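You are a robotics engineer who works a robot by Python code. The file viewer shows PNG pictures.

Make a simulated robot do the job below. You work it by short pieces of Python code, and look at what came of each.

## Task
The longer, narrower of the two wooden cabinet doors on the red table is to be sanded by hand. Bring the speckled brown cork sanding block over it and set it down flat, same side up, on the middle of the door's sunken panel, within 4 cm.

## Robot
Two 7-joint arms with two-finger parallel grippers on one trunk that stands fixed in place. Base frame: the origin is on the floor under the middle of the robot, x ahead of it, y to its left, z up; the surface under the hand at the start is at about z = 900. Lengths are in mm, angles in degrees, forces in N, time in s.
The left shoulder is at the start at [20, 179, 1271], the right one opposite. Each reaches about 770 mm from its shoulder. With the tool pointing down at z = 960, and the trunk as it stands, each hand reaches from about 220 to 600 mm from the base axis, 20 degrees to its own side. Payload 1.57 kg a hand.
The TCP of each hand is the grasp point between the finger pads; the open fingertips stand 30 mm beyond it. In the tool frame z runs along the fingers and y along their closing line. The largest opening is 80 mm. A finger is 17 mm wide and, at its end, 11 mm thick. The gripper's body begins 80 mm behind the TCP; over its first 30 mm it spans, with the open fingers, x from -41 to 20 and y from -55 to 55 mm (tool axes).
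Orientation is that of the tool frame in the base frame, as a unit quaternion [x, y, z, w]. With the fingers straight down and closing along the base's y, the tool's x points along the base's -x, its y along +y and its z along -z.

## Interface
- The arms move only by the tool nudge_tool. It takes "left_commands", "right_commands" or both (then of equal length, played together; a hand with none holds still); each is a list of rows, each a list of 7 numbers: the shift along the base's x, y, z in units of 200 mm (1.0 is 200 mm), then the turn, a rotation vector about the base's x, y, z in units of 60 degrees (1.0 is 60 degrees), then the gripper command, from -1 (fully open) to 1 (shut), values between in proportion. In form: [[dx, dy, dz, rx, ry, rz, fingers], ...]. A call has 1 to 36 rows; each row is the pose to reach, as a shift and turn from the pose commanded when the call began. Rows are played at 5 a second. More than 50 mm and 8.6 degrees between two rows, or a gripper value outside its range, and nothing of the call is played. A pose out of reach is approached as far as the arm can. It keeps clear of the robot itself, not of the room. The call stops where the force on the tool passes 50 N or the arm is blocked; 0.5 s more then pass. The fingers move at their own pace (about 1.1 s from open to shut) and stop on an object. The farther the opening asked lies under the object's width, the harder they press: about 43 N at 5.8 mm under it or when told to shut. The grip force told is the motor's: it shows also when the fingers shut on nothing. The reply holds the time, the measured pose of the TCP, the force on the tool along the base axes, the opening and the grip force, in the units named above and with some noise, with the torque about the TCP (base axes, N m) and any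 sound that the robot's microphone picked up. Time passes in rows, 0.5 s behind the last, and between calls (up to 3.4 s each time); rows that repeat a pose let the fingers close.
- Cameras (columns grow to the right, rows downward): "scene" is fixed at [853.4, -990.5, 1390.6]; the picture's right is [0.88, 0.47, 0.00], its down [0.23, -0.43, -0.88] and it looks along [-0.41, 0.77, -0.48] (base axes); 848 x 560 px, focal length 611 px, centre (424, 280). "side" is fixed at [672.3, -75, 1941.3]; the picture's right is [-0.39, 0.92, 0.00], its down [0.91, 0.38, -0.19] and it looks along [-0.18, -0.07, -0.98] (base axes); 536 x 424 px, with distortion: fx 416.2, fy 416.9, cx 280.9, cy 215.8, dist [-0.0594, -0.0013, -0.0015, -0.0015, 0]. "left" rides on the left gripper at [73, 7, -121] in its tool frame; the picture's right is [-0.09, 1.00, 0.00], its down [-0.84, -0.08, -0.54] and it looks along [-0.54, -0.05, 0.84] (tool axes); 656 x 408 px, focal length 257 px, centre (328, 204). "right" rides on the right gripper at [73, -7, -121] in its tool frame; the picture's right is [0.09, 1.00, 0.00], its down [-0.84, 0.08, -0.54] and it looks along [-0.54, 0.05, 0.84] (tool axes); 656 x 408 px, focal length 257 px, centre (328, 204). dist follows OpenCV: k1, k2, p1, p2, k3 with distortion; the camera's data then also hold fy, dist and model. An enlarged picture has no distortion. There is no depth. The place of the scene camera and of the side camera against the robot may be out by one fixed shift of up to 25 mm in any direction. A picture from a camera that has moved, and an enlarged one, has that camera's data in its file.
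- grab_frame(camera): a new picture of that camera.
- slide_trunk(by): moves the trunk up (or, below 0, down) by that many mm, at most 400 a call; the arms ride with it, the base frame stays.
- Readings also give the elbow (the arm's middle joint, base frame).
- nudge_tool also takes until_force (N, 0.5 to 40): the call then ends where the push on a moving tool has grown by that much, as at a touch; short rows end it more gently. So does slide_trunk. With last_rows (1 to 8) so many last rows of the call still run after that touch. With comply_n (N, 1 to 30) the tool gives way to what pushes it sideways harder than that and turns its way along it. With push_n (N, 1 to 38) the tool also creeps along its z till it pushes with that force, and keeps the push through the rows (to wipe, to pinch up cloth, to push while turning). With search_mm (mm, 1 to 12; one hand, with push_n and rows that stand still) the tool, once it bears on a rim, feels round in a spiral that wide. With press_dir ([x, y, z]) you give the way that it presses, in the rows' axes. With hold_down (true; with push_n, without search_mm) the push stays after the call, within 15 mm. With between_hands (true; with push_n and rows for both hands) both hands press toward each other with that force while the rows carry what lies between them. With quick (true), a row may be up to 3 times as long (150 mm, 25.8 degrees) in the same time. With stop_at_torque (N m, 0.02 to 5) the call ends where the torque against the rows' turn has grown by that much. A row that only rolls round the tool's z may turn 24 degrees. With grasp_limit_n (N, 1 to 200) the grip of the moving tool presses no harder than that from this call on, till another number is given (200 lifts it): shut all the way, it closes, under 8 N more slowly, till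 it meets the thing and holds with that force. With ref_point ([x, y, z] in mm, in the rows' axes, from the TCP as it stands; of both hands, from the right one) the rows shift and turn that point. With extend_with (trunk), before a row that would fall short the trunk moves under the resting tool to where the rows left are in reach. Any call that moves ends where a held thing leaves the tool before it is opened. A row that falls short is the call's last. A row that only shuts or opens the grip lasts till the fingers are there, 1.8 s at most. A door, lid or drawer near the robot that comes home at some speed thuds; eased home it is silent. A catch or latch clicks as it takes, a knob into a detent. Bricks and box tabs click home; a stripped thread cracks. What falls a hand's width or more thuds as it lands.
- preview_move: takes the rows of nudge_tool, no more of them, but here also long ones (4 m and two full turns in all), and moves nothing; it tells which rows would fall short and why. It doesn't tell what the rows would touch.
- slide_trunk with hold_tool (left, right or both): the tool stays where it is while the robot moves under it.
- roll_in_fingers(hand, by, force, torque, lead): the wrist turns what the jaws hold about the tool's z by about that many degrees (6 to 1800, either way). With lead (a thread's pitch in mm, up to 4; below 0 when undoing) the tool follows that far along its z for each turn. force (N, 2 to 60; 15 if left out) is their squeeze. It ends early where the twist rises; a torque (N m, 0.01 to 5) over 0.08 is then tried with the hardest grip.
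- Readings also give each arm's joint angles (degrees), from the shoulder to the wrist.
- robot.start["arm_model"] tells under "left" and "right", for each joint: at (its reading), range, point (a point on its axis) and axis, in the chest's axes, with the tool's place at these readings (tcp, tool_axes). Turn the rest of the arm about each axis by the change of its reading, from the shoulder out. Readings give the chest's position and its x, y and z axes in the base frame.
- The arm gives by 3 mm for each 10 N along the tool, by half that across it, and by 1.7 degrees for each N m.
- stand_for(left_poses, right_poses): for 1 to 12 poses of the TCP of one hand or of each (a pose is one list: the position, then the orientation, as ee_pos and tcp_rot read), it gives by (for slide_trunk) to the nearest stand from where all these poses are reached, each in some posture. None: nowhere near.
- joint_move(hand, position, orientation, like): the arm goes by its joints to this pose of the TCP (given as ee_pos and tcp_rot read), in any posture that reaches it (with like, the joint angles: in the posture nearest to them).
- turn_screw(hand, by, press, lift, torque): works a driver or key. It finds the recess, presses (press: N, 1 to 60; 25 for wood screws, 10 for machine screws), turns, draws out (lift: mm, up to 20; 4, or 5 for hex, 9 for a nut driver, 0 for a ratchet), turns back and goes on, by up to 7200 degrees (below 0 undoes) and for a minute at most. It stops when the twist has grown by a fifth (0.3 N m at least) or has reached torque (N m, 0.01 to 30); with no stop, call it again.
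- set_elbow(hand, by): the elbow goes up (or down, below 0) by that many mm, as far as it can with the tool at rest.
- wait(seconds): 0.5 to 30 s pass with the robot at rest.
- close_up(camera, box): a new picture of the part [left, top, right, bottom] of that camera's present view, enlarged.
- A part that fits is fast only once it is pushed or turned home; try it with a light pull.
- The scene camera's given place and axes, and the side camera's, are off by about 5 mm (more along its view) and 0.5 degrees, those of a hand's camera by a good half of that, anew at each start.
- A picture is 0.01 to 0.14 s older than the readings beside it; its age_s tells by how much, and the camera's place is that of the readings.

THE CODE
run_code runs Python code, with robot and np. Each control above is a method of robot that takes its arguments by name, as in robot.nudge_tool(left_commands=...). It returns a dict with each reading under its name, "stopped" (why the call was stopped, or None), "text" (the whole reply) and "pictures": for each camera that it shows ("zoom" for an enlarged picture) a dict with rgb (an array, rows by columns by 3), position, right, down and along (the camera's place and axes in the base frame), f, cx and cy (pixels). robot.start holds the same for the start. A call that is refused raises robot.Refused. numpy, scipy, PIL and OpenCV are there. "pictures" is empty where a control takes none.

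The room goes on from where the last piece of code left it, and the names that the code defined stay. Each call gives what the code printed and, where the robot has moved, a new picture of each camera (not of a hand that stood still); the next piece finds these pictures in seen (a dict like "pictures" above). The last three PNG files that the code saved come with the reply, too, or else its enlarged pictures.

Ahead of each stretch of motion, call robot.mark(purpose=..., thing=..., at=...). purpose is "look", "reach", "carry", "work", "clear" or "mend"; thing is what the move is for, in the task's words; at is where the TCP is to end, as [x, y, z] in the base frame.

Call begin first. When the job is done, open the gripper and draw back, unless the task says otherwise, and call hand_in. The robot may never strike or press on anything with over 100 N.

Request:
begin()

```text
The code runs in /workdir/runs/start0.
time_s: 0.0
left_ee_pos: [399.5, 28.3, 1198.5]
left_tcp_rot: [0.0, 1.0, 0.0, 0.0]
left_ft_force: [0.4, 1.1, 0.5]
left_torque: [-0.01, -0.01, 0.02]
left_width: 80.2
left_grip_force: 0.1
left_joint angles: [99.3, 22.1, -75.5, 91.7, -80.4, 107.5, -107.8]
left_elbow: [294.5, 260.5, 1323.5]
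right_ee_pos: [401.1, -274.6, 1214.2]
right_tcp_rot: [0.0, 1.0, 0.0, 0.0]
right_ft_force: [-0.3, -0.3, -0.2]
right_torque: [-0.04, 0.0, 0.0]
right_width: 80.2
right_grip_force: 0.1
right_joint angles: [98.8, 57.1, -71.7, 94.6, -82.5, 115.2, -140.0]
right_elbow: [196.7, -409.8, 1308.4]
trunk travel left (down, up): [-324.0, 246.0]
chest position: [0.3, -1.7, 1271.7]
chest axes: [[1.0, 0.0, 0.0], [0.0, 1.0, 0.0], [0.0, 0.0, 1.0]]
at 0 s; pictures: scene, right, left, side
```

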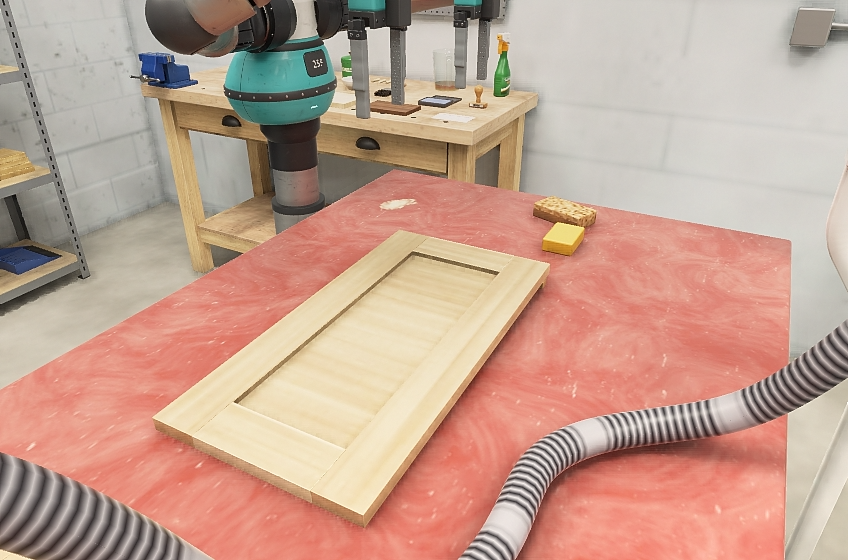

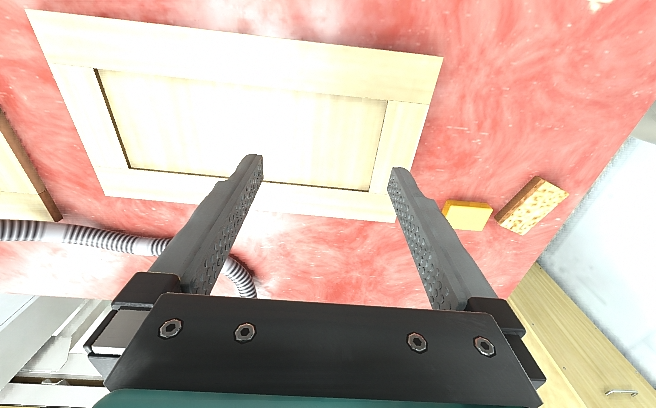

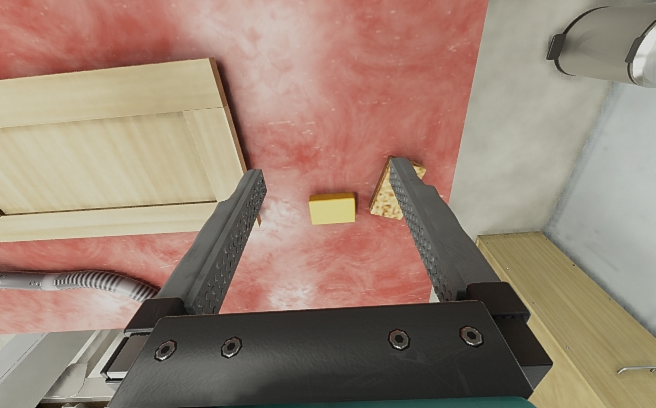

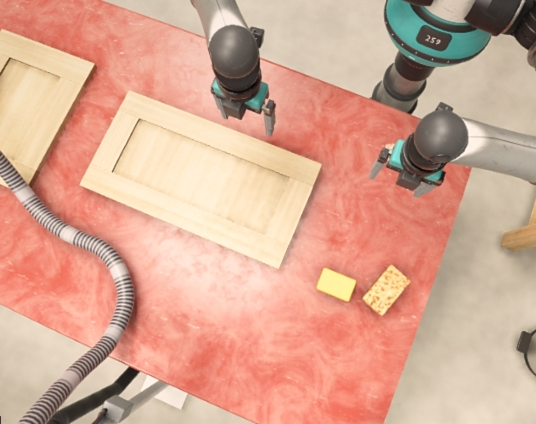

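```python
from PIL import Image
import numpy as np
P=robot.start['pictures']
for k,v in P.items():
    print(k,{a:(b if a!='rgb' else b.shape) for a,b in v.items()})
print(robot.start['arm_model'])
z1=robot.close_up(camera='side',box=[300,240,430,340])
z2=robot.close_up(camera='scene',box=[510,180,620,265])
z3=robot.close_up(camera='side',box=[0,0,200,220])
for z in (z1,z2,z3):
    print({a:(b if a!='rgb' else b.shape) for a,b in z['pictures']['zoom'].items()})
```

```text
scene {'position': array([ 853.4, -990.5, 1390.6]), 'right': array([0.8819, 0.4714, 0.    ]), 'down': array([ 0.228 , -0.4265, -0.8753]), 'along': array([-0.4126,  0.7719, -0.4836]), 'f': 610.7, 'cx': 424.0, 'cy': 280.0, 'age_s': 0.088, 'rgb': (560, 848, 3)}
right {'position': array([ 326.4, -282.5, 1335.9]), 'right': array([-0.0934,  0.9956, -0.0012]), 'down': array([0.8372, 0.0792, 0.5411]), 'along': array([ 0.539 ,  0.0495, -0.841 ]), 'f': 256.8, 'cx': 328.0, 'cy': 204.0, 'age_s': 0.017, 'rgb': (408, 656, 3)}
left {'position': array([ 326.4,   35.6, 1320. ]), 'right': array([9.120e-02, 9.958e-01, 2.000e-04]), 'down': array([ 0.8368, -0.0767,  0.5421]), 'along': array([ 0.5398, -0.0493, -0.8404]), 'f': 256.8, 'cx': 328.0, 'cy': 204.0, 'age_s': 0.019, 'rgb': (408, 656, 3)}
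side {'position': array([ 672.3,  -75. , 1941.3]), 'right': array([-0.3861,  0.9225,  0.    ]), 'down': array([ 0.905 ,  0.3788, -0.1938]), 'along': array([-0.1788, -0.0748, -0.981 ]), 'f': 416.2, 'cx': 280.9, 'cy': 215.8, 'fy': 416.9, 'dist': array([-0.0594, -0.0013, -0.0015, -0.0015,  0.    ]), 'model': 'radial', 'age_s': 0.116, 'rgb': (424, 536, 3)}
{'left': {'at': [99.34, 22.06, -75.53, 91.67, -80.39, 107.52, -107.8], 'range': [[-66.0, 170.0], [-23.0, 147.0], [-147.0, 147.0], [2.0, 144.0], [-164.0, 164.0], [-115.0, 115.0], [-172.0, 172.0]], 'point': [[20.0, 113.2, 0.0], [20.0, 179.2, 0.0], [99.9, 212.0, 13.1], [295.3, 263.2, 52.5], [346.5, 195.0, 82.9], [399.8, 29.0, 137.9], [399.8, 29.0, 82.9]], 'axis': [[0.0, -1.0, 0.0], [-0.1623, 0.0, 0.9867], [-0.9145, -0.3755, -0.1505], [0.2498, -0.2316, -0.9402], [-0.2915, 0.9079, -0.3011], [0.9521, 0.3057, 0.0002], [-0.0002, 0.0, 1.0]], 'slides': [False, False, False, False, False, False, False], 'tcp': [399.8, 29.0, -72.1], 'tool_axes': [[-1.0, 0.0001, -0.0002], [0.0001, 1.0, 0.0], [0.0002, 0.0, -1.0]]}, 'right': {'at': [98.82, 57.06, -71.65, 94.61, -82.53, 115.16, -140.0], 'range': [[-66.0, 170.0], [-23.0, 147.0], [-147.0, 147.0], [2.0, 144.0], [-164.0, 164.0], [-115.0, 115.0], [-172.0, 172.0]], 'point': [[20.0, -113.2, 0.0], [20.0, -179.2, 0.0], [66.9, -252.5, 7.3], [197.4, -409.0, 36.5], [273.9, -381.4, 76.5], [400.6, -275.1, 154.1], [400.6, -275.1, 99.1]], 'axis': [[0.0, -1.0, 0.0], [0.1534, 0.0, -0.9882], [0.5373, -0.8392, 0.0834], [-0.4066, -0.1711, 0.8974], [0.6933, 0.582, 0.4251], [-0.6428, 0.766, -0.0002], [0.0001, -0.0002, -1.0]], 'slides': [False, False, False, False, False, False, False], 'tcp': [400.6, -275.1, -55.9], 'tool_axes': [[-1.0, -0.0001, -0.0001], [-0.0001, 1.0, -0.0002], [0.0001, -0.0002, -1.0]]}}
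{'position': array([ 672.3,  -75. , 1941.3]), 'right': array([-0.3861,  0.9225,  0.    ]), 'down': array([ 0.905 ,  0.3788, -0.1938]), 'along': array([-0.1788, -0.0748, -0.981 ]), 'f': 1684.3, 'cx': -77.5, 'cy': -93.6, 'age_s': 0.116, 'rgb': (421, 536, 3)}
{'position': array([ 853.4, -990.5, 1390.6]), 'right': array([0.8819, 0.4714, 0.    ]), 'down': array([ 0.228 , -0.4265, -0.8753]), 'along': array([-0.4126,  0.7719, -0.4836]), 'f': 4023.4, 'cx': -504.9, 'cy': 658.8, 'age_s': 0.088, 'rgb': (560, 848, 3)}
{'position': array([ 672.3,  -75. , 1941.3]), 'right': array([-0.3861,  0.9225,  0.    ]), 'down': array([ 0.905 ,  0.3788, -0.1938]), 'along': array([-0.1788, -0.0748, -0.981 ]), 'f': 764.0, 'cx': 538.8, 'cy': 412.5, 'age_s': 0.116, 'rgb': (421, 536, 3)}
at 0 s; pictures: 002_zoom.png, 003_zoom.png, 004_zoom.png
```

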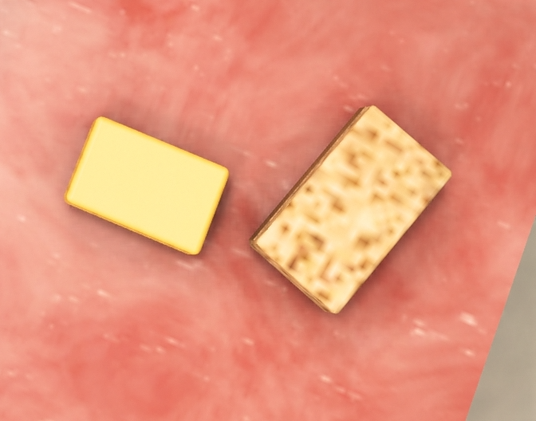

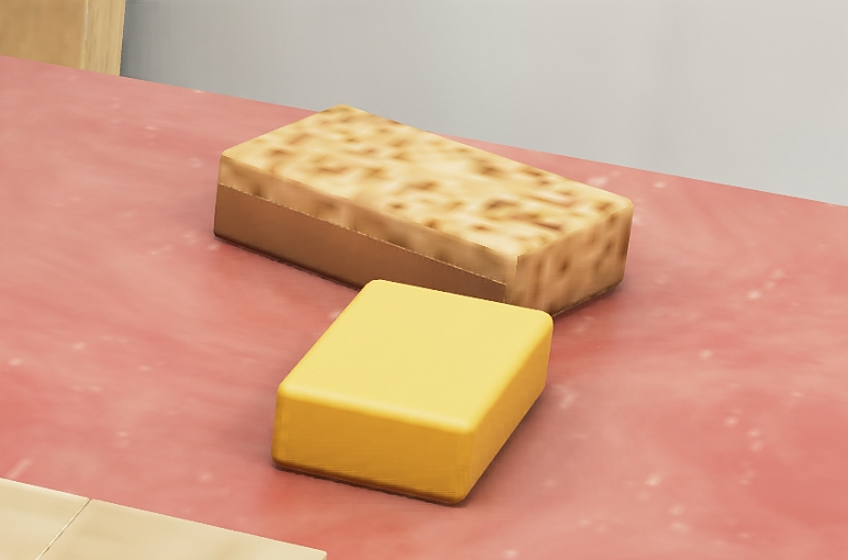

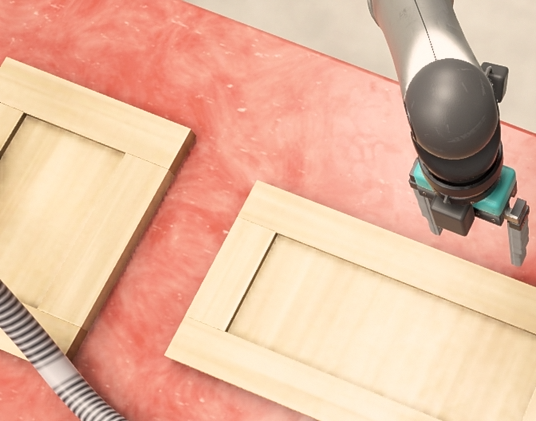

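```python
import cv2
def ray(c,u,v):
    if 'dist' in c:
        K=np.array([[c['f'],0,c['cx']],[0,c['fy'],c['cy']],[0,0,1]])
        x,y=cv2.undistortPoints(np.array([[[u,v]]],float),K,np.array(c['dist']))[0,0]
    else:
        x=(u-c['cx'])/c['f'];y=(v-c['cy'])/c['f']
    d=x*np.array(c['right'])+y*np.array(c['down'])+np.array(c['along'])
    return np.array(c['position'],float),d/np.linalg.norm(d)
def onz(c,u,v,z):
    o,d=ray(c,u,v);return o+d*(z-o[2])/d[2]
def tri(*obs):
    A=np.zeros((3,3));b=np.zeros(3)
    R=[ray(*o) for o in obs]
    for o,d in R:
        M=np.eye(3)-np.outer(d,d);A+=M;b+=M@o
    p=np.linalg.solve(A,b)
    return p.round(1),[round(float(np.linalg.norm(np.cross(p-o,d))),1) for o,d in R]
def proj(c,p):
    q=np.array(p,float)-c['position'];z=q@c['along']
    return np.array([c['cx']+c['f']*(q@c['right'])/z,c['cy']+c['f']*(q@c['down'])/z])
Z1=z1['pictures']['zoom'];Z2=z2['pictures']['zoom'];Z3=z3['pictures']['zoom']
print('block')
for a,b in [((370,105),(221,153)),((452,173),(341,104)),((335,314),(633,200)),((253,241),(518,257))]:
    print(tri((Z1,*a),(Z2,*b)))
print('door')
S=P['side'];C=P['scene'];Rr=P['right'];L=P['left']
for a,b,c in [((129,91),(153,418),(25,9)),((321,163),(400,230),(443,57)),((279,267),(550,263),(395,222)),((80,184),(365,515),(105,195))]:
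    print(tri((S,*a),(C,*b)),tri((S,*a),(Rr,*c)),tri((C,*b),(Rr,*c)))
for uv in [(8,57),(192,128),(68,358)]:
    print(onz(Z3,*uv,920))
z4=robot.close_up(camera='right',box=[430,150,590,250])
z5=robot.close_up(camera='left',box=[295,140,455,240])
z6=robot.close_up(camera='side',box=[70,80,330,280])
```

```text
block
(array([498.7, 143.3, 925.5]), [3.2, 3.2])
(array([518.1, 202.1, 925.1]), [3.5, 3.5])
(array([621.3, 165.5, 925.3]), [2.8, 2.8])
(array([601.5, 106.6, 925.2]), [3.8, 3.8])
door
(array([ 327.2, -664.6,  914.4]), [0.2, 0.2]) (array([ 333. , -652.8,  941. ]), [3.8, 3.8]) (array([ 333.1, -671. ,  923. ]), [3.1, 3.1])
(array([ 327.3, -109. ,  930.6]), [4.7, 4.7]) (array([ 327. , -115.8,  924.1]), [7.9, 7.9]) (array([ 335.9, -122.9,  934.9]), [4.2, 4.2])
(array([ 610.7, -106.6,  929.6]), [4.7, 4.7]) (array([ 610.7, -115.8,  931.3]), [9.3, 9.3]) (array([ 616.9, -122.3,  934.6]), [4.0, 4.0])
(array([ 611.6, -663.9,  913.3]), [3.1, 3.1]) (array([ 607.1, -663. ,  928.4]), [6.1, 6.1]) (array([ 615.1, -672.9,  922.5]), [5.4, 5.4])
[  292.06120084 -1097.62879366   920.        ]
[ 289.61291549 -788.13799097  920.        ]
[ 666.56433136 -782.80502275  920.        ]
at 0 s; pictures: 005_zoom.png, 006_zoom.png, 007_zoom.png
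```

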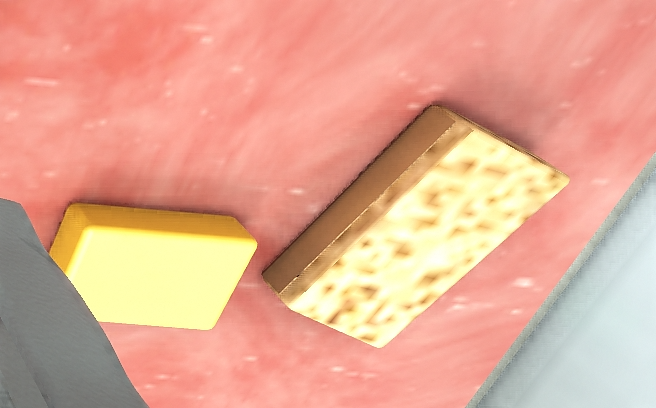

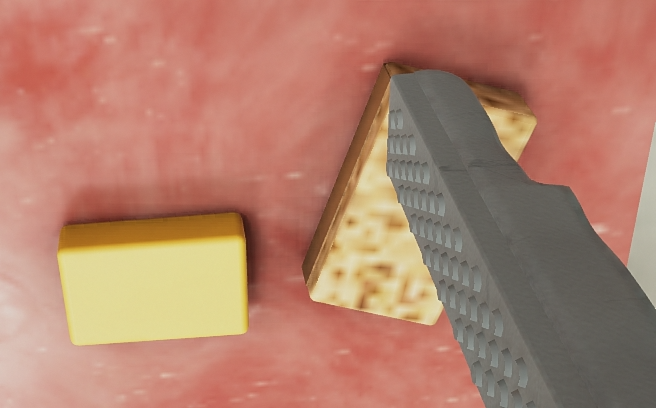

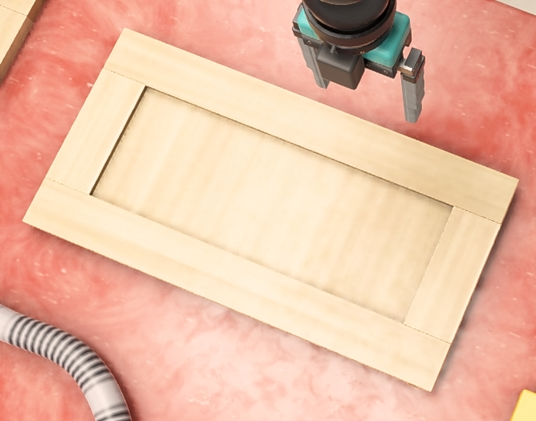

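```python
Z4=z4['pictures']['zoom'];Z5=z5['pictures']['zoom'];Z6=z6['pictures']['zoom']
print('block L-R')
print(tri((Z4,570,179),(Z5,537,119)))
print(tri((Z4,380,348),(Z5,434,326)))
print(tri((Z4,287,306),(Z5,310,299)))
print('bottom',tri((Z4,262,275),(Z5,302,267)),tri((Z4,432,104),(Z5,386,63)))
print('sponge',tri((Z4,213,330),(Z5,248,334)),tri((Z4,257,243),(Z5,245,236)))
for z in (925,930,935):
    print(z,[onz(Z4,*uv,z).round(1) for uv in [(474,129),(570,179),(380,348),(287,306)]])
print('door',tri((Rr,443,57),(L,209,58)))
z7=robot.close_up(camera='right',box=[10,0,250,215])
z8=robot.close_up(camera='right',box=[260,40,500,240])
z9=robot.close_up(camera='left',box=[0,40,300,250])
```

```text
block L-R
(array([524.6, 182.7, 926.9]), [0.1, 0.1])
(array([627.5, 147.3, 926.4]), [0.1, 0.1])
(array([607.6,  90. , 925.1]), [0.4, 0.4])
bottom (array([605.5,  89.5, 901.6]), [0.2, 0.2]) (array([505.7, 125.8, 900.3]), [0.3, 0.3])
sponge (array([626.3,  61.1, 923.7]), [0.2, 0.2]) (array([574.3,  61.8, 921.1]), [0.5, 0.5])
925 [array([505.2, 127.4, 925. ]), array([525.4, 184.8, 925. ]), array([628.3, 148.7, 925. ]), array([607.2,  89.8, 925. ])]
930 [array([503. , 122.4, 930. ]), array([523. , 179.1, 930. ]), array([624.7, 143.4, 930. ]), array([603.7,  85.3, 930. ])]
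935 [array([500.8, 117.4, 935. ]), array([520.6, 173.4, 935. ]), array([621. , 138.2, 935. ]), array([600.3,  80.8, 935. ])]
door (array([ 333.3, -123.4,  929. ]), [0.5, 0.5])
at 0 s; pictures: 008_zoom.png, 009_zoom.png, 010_zoom.png
```

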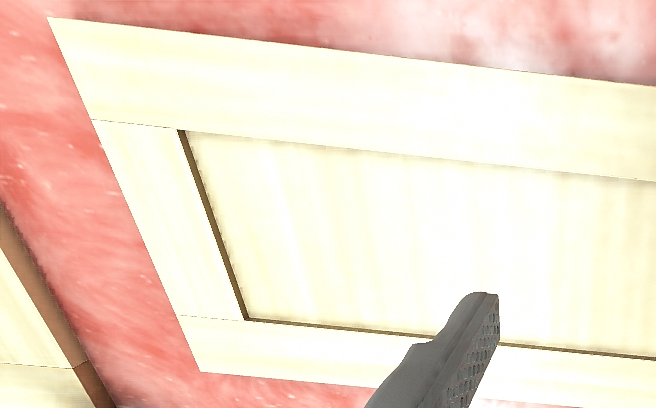

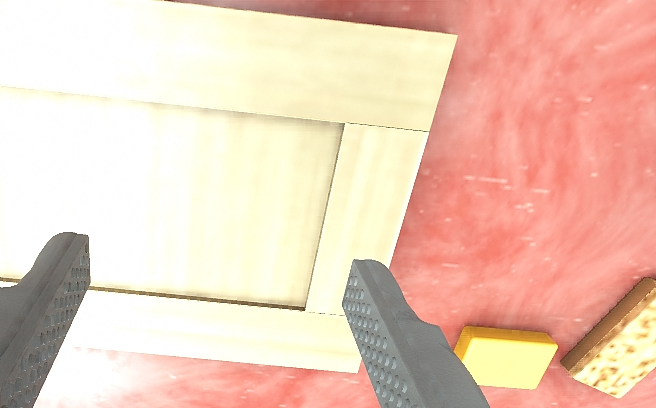

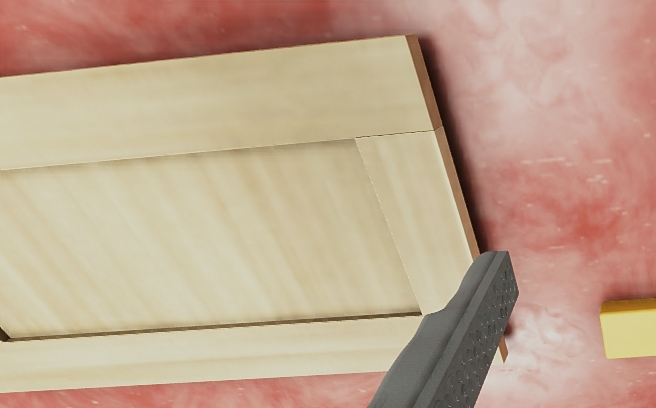

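```python
z10=robot.close_up(camera='scene',box=[380,210,570,320])
z11=robot.close_up(camera='scene',box=[140,370,400,540])
```

```text
at 0 s; pictures: 011_zoom.png, 012_zoom.png
```

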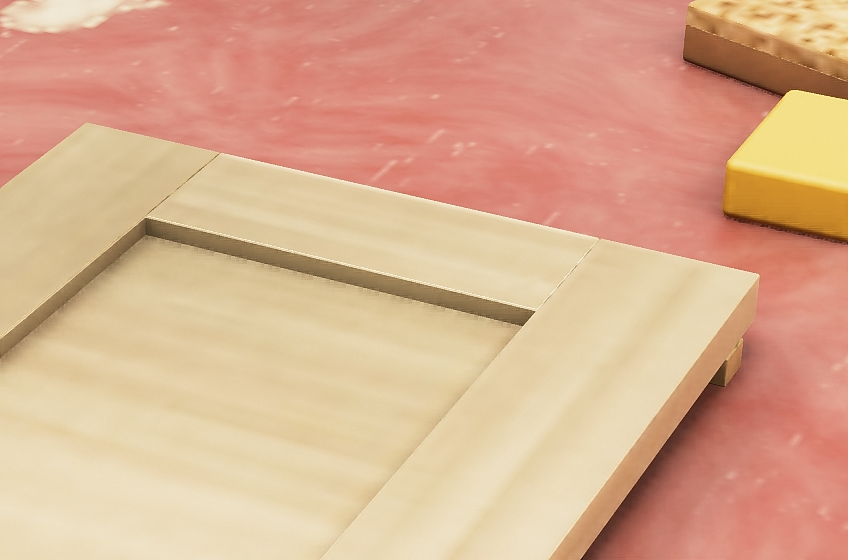

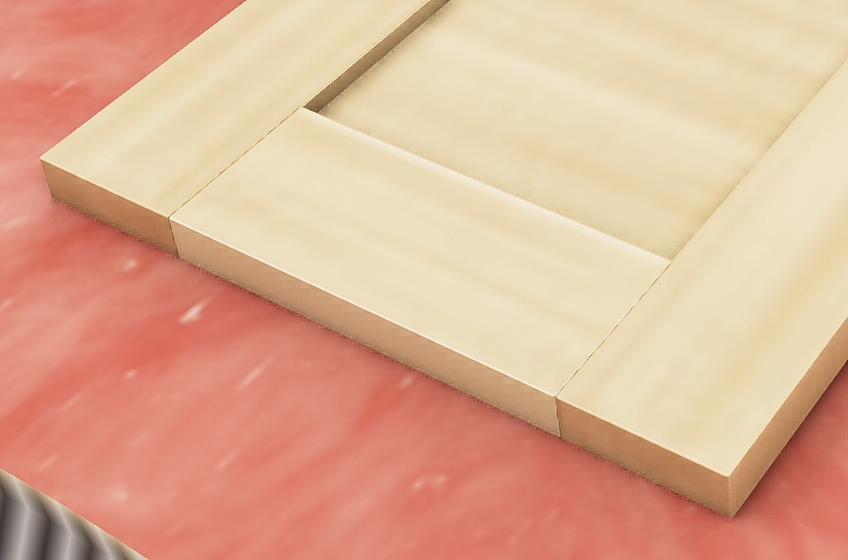

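```python
from scipy.optimize import least_squares
from scipy.spatial.transform import Rotation as Ro
Z7,Z8,Z9,Z10,Z11=[z['pictures']['zoom'] for z in (z7,z8,z9,z10,z11)]
obs=[]
def add(cam,c,**k):
    for n,uv in k.items(): obs.append((cam,c,n,np.array(uv,float)))
add('scene',Z10,B=(86,123),C=(759,273),b=(146,217),c=(536,311),Bs=(220,153),Cs=(600,238))
add('scene',Z11,A=(41,157),D=(731,476),a=(303,107),d=(670,261),As=(170,217),Ds=(555,396))
add('side',Z6,A=(125,28),B=(517,179),C=(431,391),D=(23,221),a=(146,86),b=(453,206),c=(404,323),d=(90,194),As=(106,69),Bs=(500,223),Cs=(451,343),Ds=(46,179))
add('right',Z7,A=(48,16),D=(201,371),a=(177,129),d=(244,320),As=(92,119),Ds=(177,315))
add('right',Z8,B=(458,35),C=(358,372),b=(344,123),c=(305,311),Bs=(429,131))
add('left',Z9,B=(405,35),b=(355,138),c=(422,315),Bs=(434,130))
add('side',Z1,k1=(372,105),k2=(452,173),k3=(335,314),k4=(254,241))
add('scene',Z2,k1=(221,153),k2=(341,103),k3=(634,200),k4=(518,257))
add('right',Z4,k1=(474,128),k2=(570,179),k3=(380,348),k4=(287,306))
add('left',Z5,k2=(537,119),k3=(434,326),k4=(310,299))
names=sorted({o[2] for o in obs});cams=['scene','side','left','right']
X0=np.array([tri(*[(o[1],*o[3]) for o in obs if o[2]==n])[0] for n in names])
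def adj(c,p):
    R=Ro.from_rotvec(np.radians(p[3:]));d=dict(c)
    d['position']=c['position']+p[:3]
    for k in('right','down','along'):d[k]=R.apply(c[k])
    return d
def res(x):
    cp=x[:24].reshape(4,6);sh=x[24:27];X=x[27:].reshape(-1,3);r=[]
    for cam,c,n,uv in obs:
        p=cp[cams.index(cam)].copy()
        if cam in('scene','side'):p[:3]+=sh
        r+=list((proj(adj(c,p),X[names.index(n)])-uv)/1.2)
    r+=list((cp[:2]/[4,4,4,.4,.4,.4]).ravel())+list((cp[2:]/[2,2,2,.25,.25,.25]).ravel())+list(sh/15)
    return np.array(r)
s=least_squares(res,np.r_[np.zeros(27),X0.ravel()])
print(s.cost,s.x[:24].reshape(4,6).round(2),s.x[24:27].round(1))
X=dict(zip(names,s.x[27:].reshape(-1,3)))
for n in names:print(n,X[n].round(1))
CP={c:s.x[:24].reshape(4,6)[i].copy() for i,c in enumerate(cams)}
for c in('scene','side'):CP[c][:3]+=s.x[24:27]
D=np.array([X[n] for n in names if n[0]!='k'])
co=np.linalg.lstsq(np.c_[D[:,:2],np.ones(len(D))],D[:,2],rcond=None)[0];print('slope deg',np.degrees(co[:2]))
pc=np.mean([X[n] for n in 'abcd'],0);kc=np.mean([X['k%d'%i] for i in(1,2,3,4)],0);print(pc,kc)
ax=(X['k4']-X['k1']+X['k3']-X['k2'])/2;w=(X['k2']-X['k1']+X['k3']-X['k4'])/2
print(np.linalg.norm(ax),np.degrees(np.arctan2(ax[1],ax[0])),np.linalg.norm(w),np.degrees(np.arctan2(w[1],w[0])))
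def drop(c,p,uv):
    hs=np.arange(0,50,.1);e=[np.linalg.norm(proj(c,p-[0,0,h])-uv) for h in hs];return hs[np.argmin(e)],min(e)
print('panel depth',drop(adj(Z10,CP['scene']),X['b'],(147,235)))
print('door thick',drop(adj(Z11,CP['scene']),X['D'],(734,516)),drop(adj(Z11,CP['scene']),X['A'],(53,198)))
print('block h',drop(adj(Z2,CP['scene']),X['k1'],(214,236)))
```

```text
Traceback (most recent call last):
  File "code5", line 8, in <module>
    add('scene',Z10,B=(86,123),C=(759,273),b=(146,217),c=(536,311),Bs=(220,153),Cs=(600,238))
    ~~~^^^^^^^^^^^^^^^^^^^^^^^^^^^^^^^^^^^^^^^^^^^^^^^^^^^^^^^^^^^^^^^^^^^^^^^^^^^^^^^^^^^^^^
TypeError: add() got multiple values for argument 'c'
at 0 s; pictures: none, as the robot has not moved
```

```python
obs=[]
def add(cam,cc,**k):
    for n,uv in k.items(): obs.append((cam,cc,n,np.array(uv,float)))
add('scene',Z10,B=(86,123),C=(759,273),b=(146,217),c=(536,311),Bs=(220,153),Cs=(600,238))
add('scene',Z11,A=(41,157),D=(731,476),a=(303,107),d=(670,261),As=(170,217),Ds=(555,396))
add('side',Z6,A=(125,28),B=(517,179),C=(431,391),D=(23,221),a=(146,86),b=(453,206),c=(404,323),d=(90,194),As=(106,69),Bs=(500,223),Cs=(451,343),Ds=(46,179))
add('right',Z7,A=(48,16),D=(201,371),a=(177,129),d=(244,320),As=(92,119),Ds=(177,315))
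add('right',Z8,B=(458,35),C=(358,372),b=(344,123),c=(305,311),Bs=(429,131))
add('left',Z9,B=(405,35),b=(355,138),c=(422,315),Bs=(434,130))
add('side',Z1,k1=(372,105),k2=(452,173),k3=(335,314),k4=(254,241))
add('scene',Z2,k1=(221,153),k2=(341,103),k3=(634,200),k4=(518,257))
add('right',Z4,k1=(474,128),k2=(570,179),k3=(380,348),k4=(287,306))
add('left',Z5,k2=(537,119),k3=(434,326),k4=(310,299))
names=sorted({o[2] for o in obs});cams=['scene','side','left','right']
X0=np.array([tri(*[(o[1],*o[3]) for o in obs if o[2]==n])[0] for n in names])
def adj(c,p):
    R=Ro.from_rotvec(np.radians(p[3:]));d=dict(c)
    d['position']=c['position']+p[:3]
    for k in('right','down','along'):d[k]=R.apply(c[k])
    return d
def res(x):
    cp=x[:24].reshape(4,6);sh=x[24:27];X=x[27:].reshape(-1,3);r=[]
    for cam,c,n,uv in obs:
        p=cp[cams.index(cam)].copy()
        if cam in('scene','side'):p[:3]+=sh
        r+=list((proj(adj(c,p),X[names.index(n)])-uv)/1.2)
    r+=list((cp[:2]/[4,4,4,.4,.4,.4]).ravel())+list((cp[2:]/[2,2,2,.25,.25,.25]).ravel())+list(sh/15)
    return np.array(r)
s=least_squares(res,np.r_[np.zeros(27),X0.ravel()])
print(s.cost,s.x[:24].reshape(4,6).round(2),s.x[24:27].round(1))
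X=dict(zip(names,s.x[27:].reshape(-1,3)))
for n in names:print(n,X[n].round(1))
CP={c:s.x[:24].reshape(4,6)[i].copy() for i,c in enumerate(cams)}
for c in('scene','side'):CP[c][:3]+=s.x[24:27]
D=np.array([X[n] for n in names if n[0]!='k'])
co=np.linalg.lstsq(np.c_[D[:,:2],np.ones(len(D))],D[:,2],rcond=None)[0];print('slope deg',np.degrees(co[:2]))
pc=np.mean([X[n] for n in 'abcd'],0);kc=np.mean([X['k%d'%i] for i in(1,2,3,4)],0);print(pc,kc)
ax=(X['k4']-X['k1']+X['k3']-X['k2'])/2;w=(X['k2']-X['k1']+X['k3']-X['k4'])/2
print(np.linalg.norm(ax),np.degrees(np.arctan2(ax[1],ax[0])),np.linalg.norm(w),np.degrees(np.arctan2(w[1],w[0])))
def drop(c,p,uv):
    hs=np.arange(0,50,.1);e=[np.linalg.norm(proj(c,p-[0,0,h])-uv) for h in hs];return hs[np.argmin(e)],min(e)
print('panel depth',drop(adj(Z10,CP['scene']),X['b'],(147,235)))
print('door thick',drop(adj(Z11,CP['scene']),X['D'],(734,516)),drop(adj(Z11,CP['scene']),X['A'],(53,198)))
print('block h',drop(adj(Z2,CP['scene']),X['k1'],(214,236)))
```

```text
9.722720930350325 [[-1.4  -0.64 -0.08  0.12  0.09  0.04]
 [ 1.52  0.03 -0.21 -0.43 -0.2  -0.13]
 [-0.3  -0.07  0.58 -0.01  0.05 -0.  ]
 [ 0.27  0.23 -0.51  0.07 -0.08  0.12]] [ 1.6 -8.6 -4.1]
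A [ 332.  -676.7  917.7]
As [ 393.8 -676.7  917.4]
B [ 333.1 -123.4  931.6]
Bs [ 394.8 -123.2  931.4]
C [ 616.8 -122.7  931.2]
Cs [ 555.2 -122.6  930.9]
D [ 617.1 -677.5  917.8]
Ds [ 554.7 -677.6  917.7]
a [ 394.7 -615.   919. ]
b [ 395.6 -185.4  929.9]
c [ 554.9 -185.5  929.5]
d [ 553.6 -615.8  918.7]
k1 [503.6 125.9 927.8]
k2 [523.5 182.3 928.7]
k3 [625.5 146.6 928.5]
k4 [605.9  89.5 927.5]
slope deg [-0.05250333  1.41618569]
[ 474.71191072 -400.45344486  924.27523141] [564.62889527 136.07878342 928.14567861]
108.35225486105148 -19.4478630345857 60.11344155187082 70.79412873663144
panel depth (np.float64(7.5), np.float64(0.9062043126431182))
door thick (np.float64(16.900000000000002), np.float64(0.621412798439688)) (np.float64(18.8), np.float64(0.6860933616413735))
block h (np.float64(27.400000000000002), np.float64(0.628934917677385))
at 0 s; pictures: none, as the robot has not moved
```

```python
R0=Ro.from_quat([0,1,0,0])
def ori(yaw,tilt,flip=False,roll=0):
    # fingers lean forward along heading 'yaw' by 'tilt'
    R=Ro.from_euler('z',yaw,degrees=True)*Ro.from_euler('x',roll,degrees=True)*Ro.from_euler('y',-tilt,degrees=True)*R0
    return R*Ro.from_euler('z',180,degrees=True) if flip else R
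def hd(y):return np.array([np.cos(np.radians(y)),np.sin(np.radians(y)),0])
def pose(p,R):return [float(v) for v in list(p)+list(R.as_quat())]
print(ori(0,30).apply([0,0,1]))
Sa=adj(S,CP['side'])
print('table',[onz(Sa,*uv,900).round() for uv in [(471,168),(102,0),(385,423)]])
for t in (0,20,30,40,50,60):
  for fl in (False,True):
    g=kc-15*hd(-19.4);g[2]=932
    r=robot.stand_for(right_poses=[pose(g,ori(-19.4,t,fl))])
    q=pc-25*hd(-55);q[2]=950
    l=robot.stand_for(left_poses=[pose(q,ori(-55,t,fl))])
    print(t,fl,'R pick:',r['text'],'| L place:',l['text'])
```

```text
[ 0.5        0.        -0.8660254]
table [array([181., 243., 900.]), array([  98., -899.,  900.]), array([855., 248., 900.])]
0 False R pick: by: None | L place: by: None
0 True R pick: by: None | L place: by: None
20 False R pick: by: None | L place: by: None
20 True R pick: by: None | L place: by: None
30 False R pick: by: None | L place: by: None
30 True R pick: by: None | L place: by: None
40 False R pick: by: None | L place: by: None
40 True R pick: by: None | L place: by: None
50 False R pick: by: None | L place: by: None
50 True R pick: by: None | L place: by: None
60 False R pick: by: -200.0 | L place: by: None
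60 True R pick: by: -200.0 | L place: by: None
at 0 s; pictures: scene, side
```

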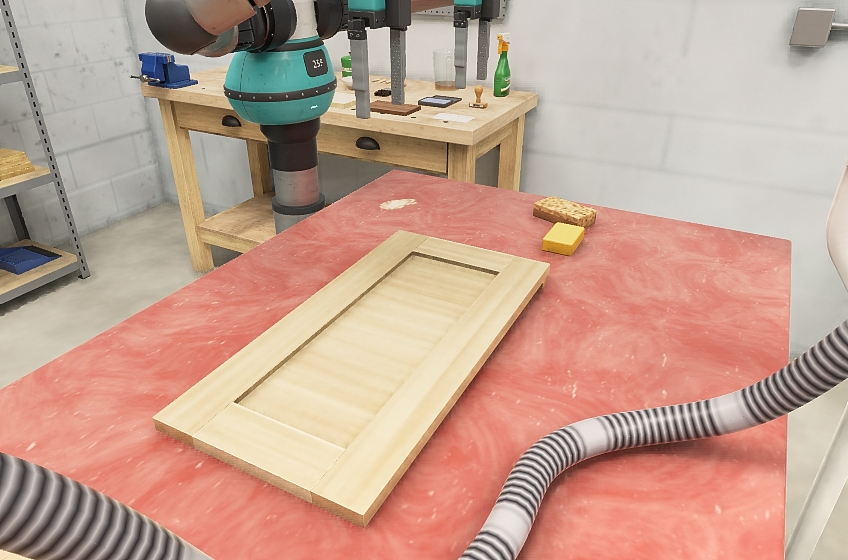

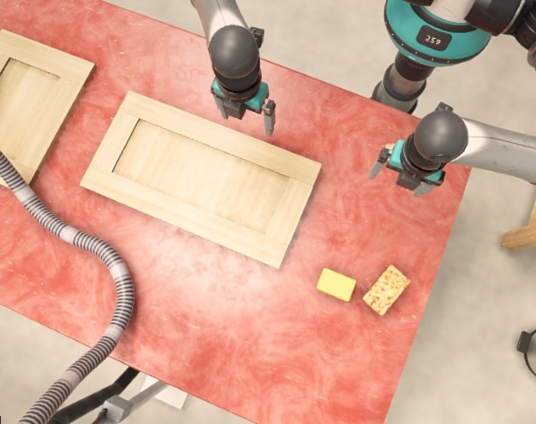

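```python
from scipy.spatial.transform import Slerp
cmd={h:(np.array(robot.start[h+'_ee_pos'],float),Ro.from_quat(robot.start[h+'_tcp_rot'])) for h in('left','right')}
def ease(t):return t*t*(3-2*t)
def path(a,b,n,via=None):
    sl=Slerp([0,1],Ro.concatenate([a[1],b[1]]));out=[]
    pts=[a[0]]+[np.array(v,float) for v in (via or [])]+[b[0]]
    for i in range(1,n+1):
        t=ease(i/n);q=list(pts)
        while len(q)>1:q=[(1-t)*u+t*v for u,v in zip(q,q[1:])]
        out.append((q[0],sl(t)))
    return out
def rows(h,poses,g):
    p0,r0=cmd[h];g=np.broadcast_to(g,len(poses))
    return [[float(v) for v in np.r_[(p-p0)/200,np.degrees((r*r0.inv()).as_rotvec())/60,gg]] for (p,r),gg in zip(poses,g)]
def steps(h,poses):
    q=[cmd[h]]+poses
    return max(np.linalg.norm(a[0]-b[0]) for a,b in zip(q,q[1:])),max(np.degrees((a[1]*b[1].inv()).magnitude()) for a,b in zip(q,q[1:]))
def back(P,d):return (P[0]-d*P[1].apply([0,0,1]),P[1])
g=kc-33*hd(-19.35);g[2]=934.5
G=(g,ori(-19.35,30))
H=np.array([475,-100,1030.])
HL=(H+[0,33,0],ori(-90,30));HR=(H-[0,33,0],ori(90,30))
pl=path(cmd['left'],back(G,70),12);print(steps('left',pl))
allL=pl+path(back(G,70),G,4)+path(G,HL,16,via=[G[0]+[0,0,130]])+[back(HL,100)]
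print(robot.preview_move(left_commands=rows('left',allL,-1))['text'])
for y in (0,45,90):
    q=pc-33*hd(y);q[2]=951
    PR=(q,ori(y,30))
    allR=path(cmd['right'],back(HR,80),14)+path(back(HR,80),HR,3)+path(HR,PR,16,via=[PR[0]+[0,0,90]])+[back(PR,120)]
    print(y,robot.preview_move(right_commands=rows('right',allR,-1))['text'])
aL=path(cmd['left'],G,8)+path(G,HL,20,via=[G[0]+[0,0,130]])+[HL]*4
aR=[cmd['right']]*8+path(cmd['right'],back(HR,80),20)+path(back(HR,80),HR,4)
print('both',robot.preview_move(left_commands=rows('left',aL,-1),right_commands=rows('right',aR,-1))['text'])
```

```text
(np.float64(32.421765864898724), np.float64(4.406104504390517))
left hand would fall short: row 22, 23, 24, 25, 26, 27, 28, 29, 30, 31, 32, 33 (row 22: joint 7 at its end (1 is at the shoulder); short by 3.0 mm and 1.0 degrees; another posture of the arm reaches the last pose; with extend_with the robot looks for a place from which the rows are in reach)
0 right hand would fall short: row 7, 8, 9, 10, 11, 12, 13, 14, 15, 16, 17, 18, 19, 20, 21, 22, 23, 24, 25, 26, 27, 28, 29 (row 7: joint 7 at its end (1 is at the shoulder); short by 20.0 mm and 11.0 degrees; another posture of the arm reaches the last pose; with extend_with the robot looks for a place from which the rows are in reach)
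45 right hand would fall short: row 7, 8, 9, 10, 11, 12, 13, 14, 15, 16, 17, 18, 19, 20, 21, 22, 23, 24, 25, 26, 27, 28, 29, 30, 31, 32, 33, 34 (row 7: joint 7 at its end (1 is at the shoulder); short by 20.0 mm and 11.0 degrees; another posture of the arm reaches the last pose; with extend_with the robot looks for a place from which the rows are in reach)
90 right hand would fall short: row 7, 8, 9, 10, 11, 12, 13, 14, 15, 16, 17, 18, 19, 20, 21, 22, 23, 24, 25, 26, 27, 28, 29, 30, 31, 32, 33, 34 (row 7: joint 7 at its end (1 is at the shoulder); short by 20.0 mm and 11.0 degrees; no clear posture reaches the last pose from here; it does with the tool turned by [-21.0, -18.0, -11.0] degrees about the base axes; with extend_with the robot looks for a place from which the rows are in reach)
both left hand would fall short: row 16, 17, 18, 19, 20, 21, 22, 23, 24, 25, 26, 27, 28, 29, 30, 31, 32 (row 16: joint 7 at its end (1 is at the shoulder); short by 7.0 mm and 3.0 degrees; another posture of the arm reaches the last pose; with extend_with the robot looks for a place from which the rows are in reach)
right hand would fall short: row 17, 18, 19, 20, 21, 22, 23, 24, 25, 26, 27, 28, 29, 30, 31, 32 (row 17: joint 7 at its end (1 is at the shoulder); short by 8.0 mm and 4.0 degrees; another posture of the arm reaches the last pose; with extend_with the robot looks for a place from which the rows are in reach)
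at 0 s; pictures: scene, side
```

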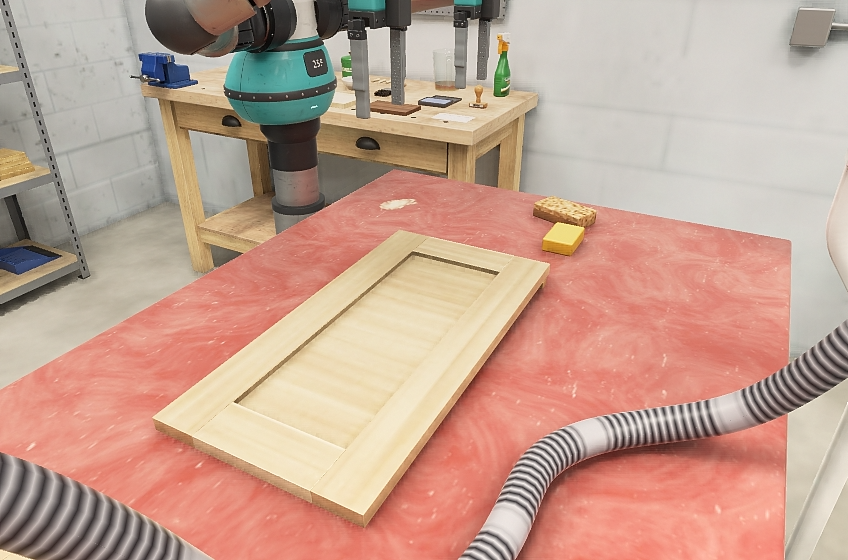

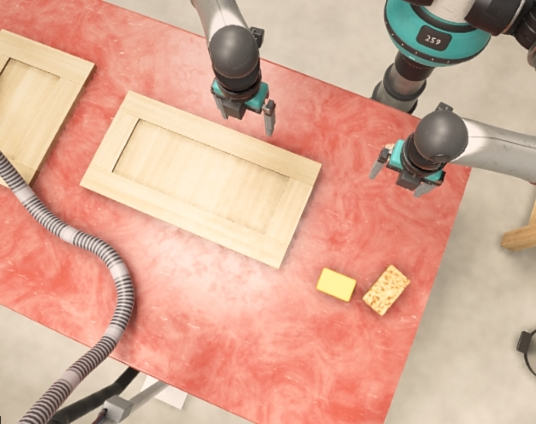

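```python
for Hc,y in [((420,-100,1020),-60),((420,-100,1020),-55),((440,-100,1020),-55),((420,-100,1020),-50),((400,-110,1020),-60),((400,-110,1020),-65)]:
    H=np.array(Hc,float)
    HL=(H-33*hd(y),ori(y,30));HR=(H+33*hd(y),ori(y+180,30,True))
    q=pc-33*hd(45);q[2]=951;PR=(q,ori(45,30,True))
    aL=path(cmd['left'],G,8)+path(G,HL,20,via=[G[0]+[0,0,130]])+[HL]*4
    aR=[cmd['right']]*8+path(cmd['right'],back(HR,80),20)+path(back(HR,80),HR,4)
    print(Hc,y,'both',robot.preview_move(left_commands=rows('left',aL,-1),right_commands=rows('right',aR,-1))['text'])
    allR=path(cmd['right'],back(HR,80),14)+path(back(HR,80),HR,3)+path(HR,PR,16,via=[PR[0]+[0,0,90]])+[back(PR,120)]
    print('   R',robot.preview_move(right_commands=rows('right',allR,-1))['text'])
```

```text
(420, -100, 1020) -60 both every row is in reach
   R every row is in reach
(420, -100, 1020) -55 both every row is in reach
   R every row is in reach
(440, -100, 1020) -55 both every row is in reach
   R every row is in reach
(420, -100, 1020) -50 both every row is in reach
   R every row is in reach
(400, -110, 1020) -60 both every row is in reach
   R every row is in reach
(400, -110, 1020) -65 both every row is in reach
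   R every row is in reach
at 0 s; pictures: scene, side
```

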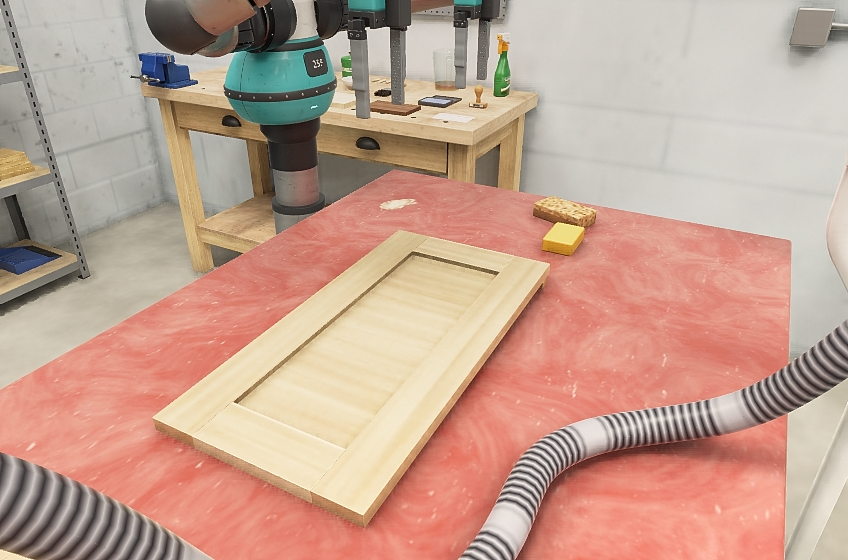

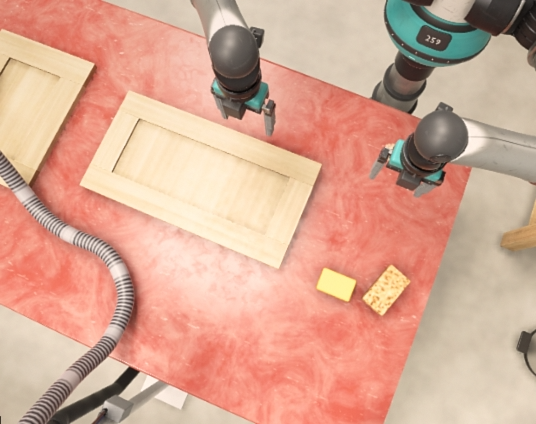

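```python
def go(left=None,right=None,gl=None,gr=None,**k):
    a={}
    if left:a['left_commands']=rows('left',left,gl)
    if right:a['right_commands']=rows('right',right,gr)
    r=robot.nudge_tool(**a,**k)
    for h,p in(('left',left),('right',right)):
        if p:
            cmd[h]=p[-1] if not r['stopped'] else (np.array(r[h+'_ee_pos'],float),Ro.from_quat(r[h+'_tcp_rot']))
    print(r['text']);return r
robot.mark(purpose='reach',thing='speckled brown cork sanding block',at=[float(v) for v in G[0]])
pre=back(G,70)
r=go(left=path(cmd['left'],pre,12,via=[back(G,150)[0]]),gl=-1)
print(pre[0],pre[1].as_quat())
```

```text
time_s: 2.9
left_ee_pos: [500.8, 159.6, 996.0]
left_tcp_rot: [0.16, 0.952, -0.043, 0.256]
left_ft_force: [-0.1, 0.1, 0.0]
left_torque: [-0.01, 0.0, -0.03]
left_width: 80.2
left_grip_force: 0.0
left_joint angles: [78.5, 51.2, -92.7, 103.2, -119.5, 56.3, -138.5]
left_elbow: [221.2, 388.6, 1227.0]
right_ee_pos: [401.0, -274.6, 1214.3]
right_tcp_rot: [0.0, 1.0, 0.0, 0.0]
right_ft_force: [0.2, 0.7, -0.1]
right_torque: [-0.02, 0.01, 0.01]
right_width: 80.2
right_grip_force: 0.1
right_joint angles: [99.0, 56.9, -71.6, 94.4, -82.4, 115.4, -140.0]
right_elbow: [198.8, -409.9, 1308.1]
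left joints allow a turn about the tool's z of: [40.0, -360.0]
trunk travel left (down, up): [-324.0, 246.0]
chest position: [0.2, 0.8, 1269.0]
chest axes: [[1.0, 0.0, 0.0001], [0.0, 1.0, -0.0001], [-0.0001, 0.0001, 1.0]]
[500.47006812 158.60975983 995.12177826] [ 0.16233279  0.95218736 -0.04349694  0.25513783]
at 3 s; pictures: scene, left, side
```

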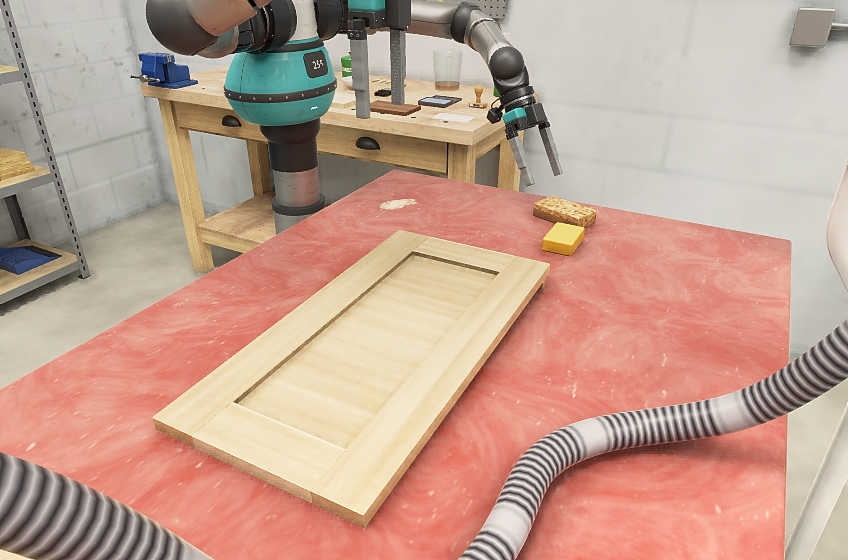

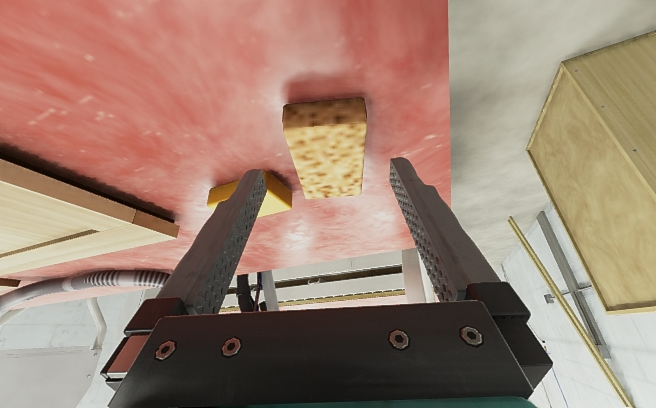

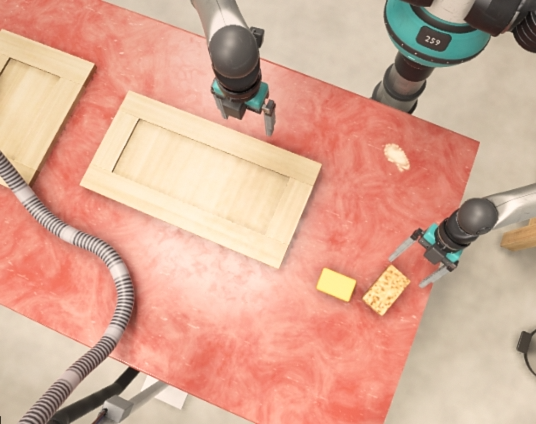

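```python
def overlay(c,pts,name):
    im=np.ascontiguousarray(c['rgb']).copy()
    for p in pts:
        u,v=proj(c,p);cv2.drawMarker(im,(int(round(u)),int(round(v))),(0,0,255),cv2.MARKER_CROSS,10,1)
    Image.fromarray(im).save(name)
zz=robot.close_up(camera='left',box=[230,85,430,210])['pictures']['zoom']
K=[X['k%d'%i] for i in(1,2,3,4)]
overlay(zz,K+[np.r_[k[:2],900] for k in K[:2]],'o1.png')
```

```text
at 3 s; pictures: o1.png
```

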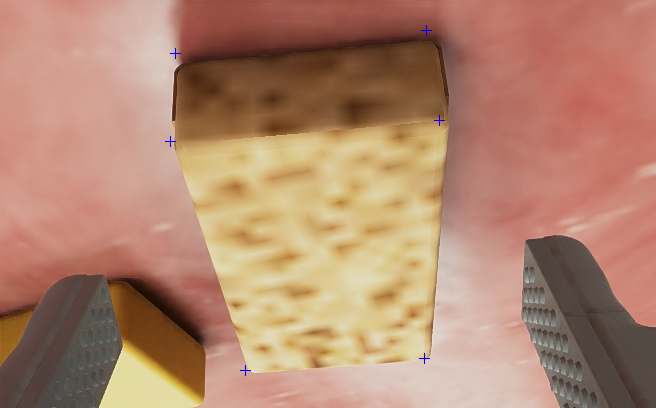

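```python
G=(G[0]+np.array([0.3,0.5,0.5]),G[1])
robot.mark(purpose='reach',thing='speckled brown cork sanding block',at=[float(v) for v in G[0]])
r=go(left=path(cmd['left'],G,6)+[G],gl=[-1]*6+[1],grasp_limit_n=25)
```

```text
time_s: 5.8
left_ee_pos: [533.5, 147.8, 935.3]
left_tcp_rot: [0.161, 0.952, -0.043, 0.256]
left_ft_force: [0.3, -0.8, 0.0]
left_torque: [0.0, 0.03, 0.04]
left_width: 61.2
left_grip_force: 25.0
left_joint angles: [72.7, 42.5, -94.1, 88.3, -121.6, 48.7, -141.8]
left_elbow: [242.8, 354.2, 1197.7]
right_ee_pos: [401.1, -274.6, 1214.2]
right_tcp_rot: [0.0, 1.0, 0.0, 0.0]
right_ft_force: [0.2, 1.0, -0.2]
right_torque: [0.01, 0.0, 0.01]
right_width: 80.2
right_grip_force: 0.0
right_joint angles: [99.0, 56.9, -71.6, 94.4, -82.4, 115.4, -140.0]
right_elbow: [198.8, -409.9, 1308.1]
left joints allow a turn about the tool's z of: [50.0, -360.0]
trunk travel left (down, up): [-324.0, 246.0]
chest position: [0.3, 0.7, 1269.0]
chest axes: [[1.0, 0.0, 0.0], [0.0, 1.0, 0.0], [0.0, 0.0, 1.0]]
at 6 s; pictures: scene, left, side
```

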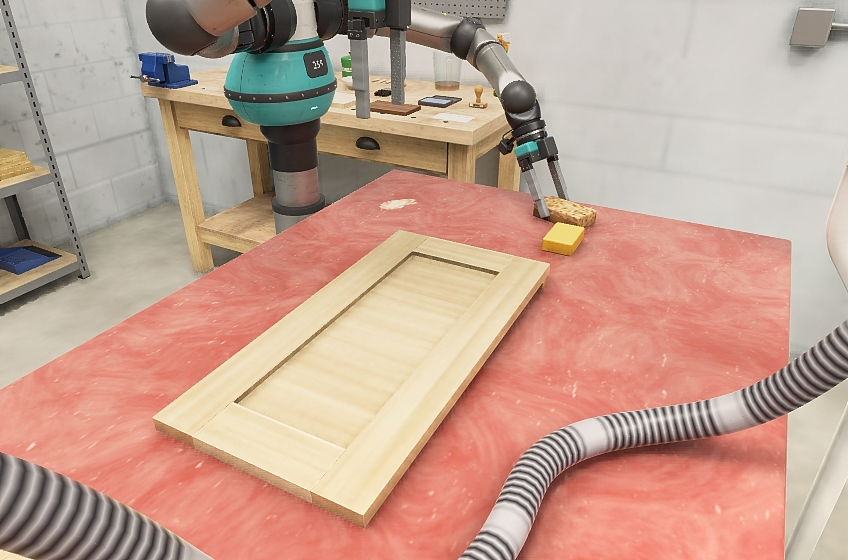

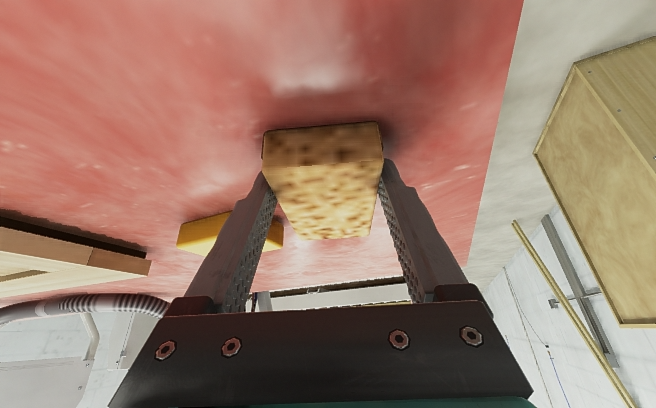

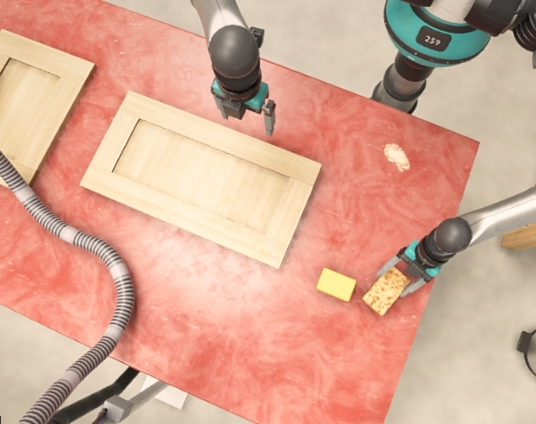

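```python
H=np.array([425,-100,1020.]);y=-56
HL=(H-33*hd(y),ori(y,30));HR=(H+34*hd(y),ori(y+180,30,True))
aL=path(cmd['left'],HL,16,via=[G[0]+[0,0,110],G[0]+[-15,-20,110]])
aR=path(cmd['right'],back(HR,70),16,via=[back(HR,150)[0]])
print(steps('left',aL),steps('right',aR))
for p,_ in aL:print(p.round())
print(robot.preview_move(left_commands=rows('left',aL+[HL]*4+path(HL,back(HL,110),5),1),right_commands=rows('right',aR+path(aR[-1],HR,4)+[HR]*5,-1))['text'])
zg=robot.close_up(camera='scene',box=[510,170,620,255])
zl=robot.close_up(camera='left',box=[220,110,440,250])
```

```text
(np.float64(35.72615101769984), np.float64(3.4180419921875074)) (np.float64(18.79105029150885), np.float64(5.870951748890706))
[534. 148. 939.]
[534. 147. 949.]
[533. 147. 963.]
[532. 145. 979.]
[530. 142. 995.]
[ 527.  136. 1009.]
[ 521.  127. 1020.]
[ 512.  112. 1028.]
[ 501.   93. 1032.]
[ 486.   68. 1034.]
[ 470.   40. 1032.]
[ 452.    9. 1030.]
[ 435.  -22. 1026.]
[ 420.  -48. 1023.]
[ 410.  -66. 1021.]
[ 407.  -73. 1020.]
every row is in reach
at 6 s; pictures: scene, side, 063_zoom.png, 064_zoom.png
```

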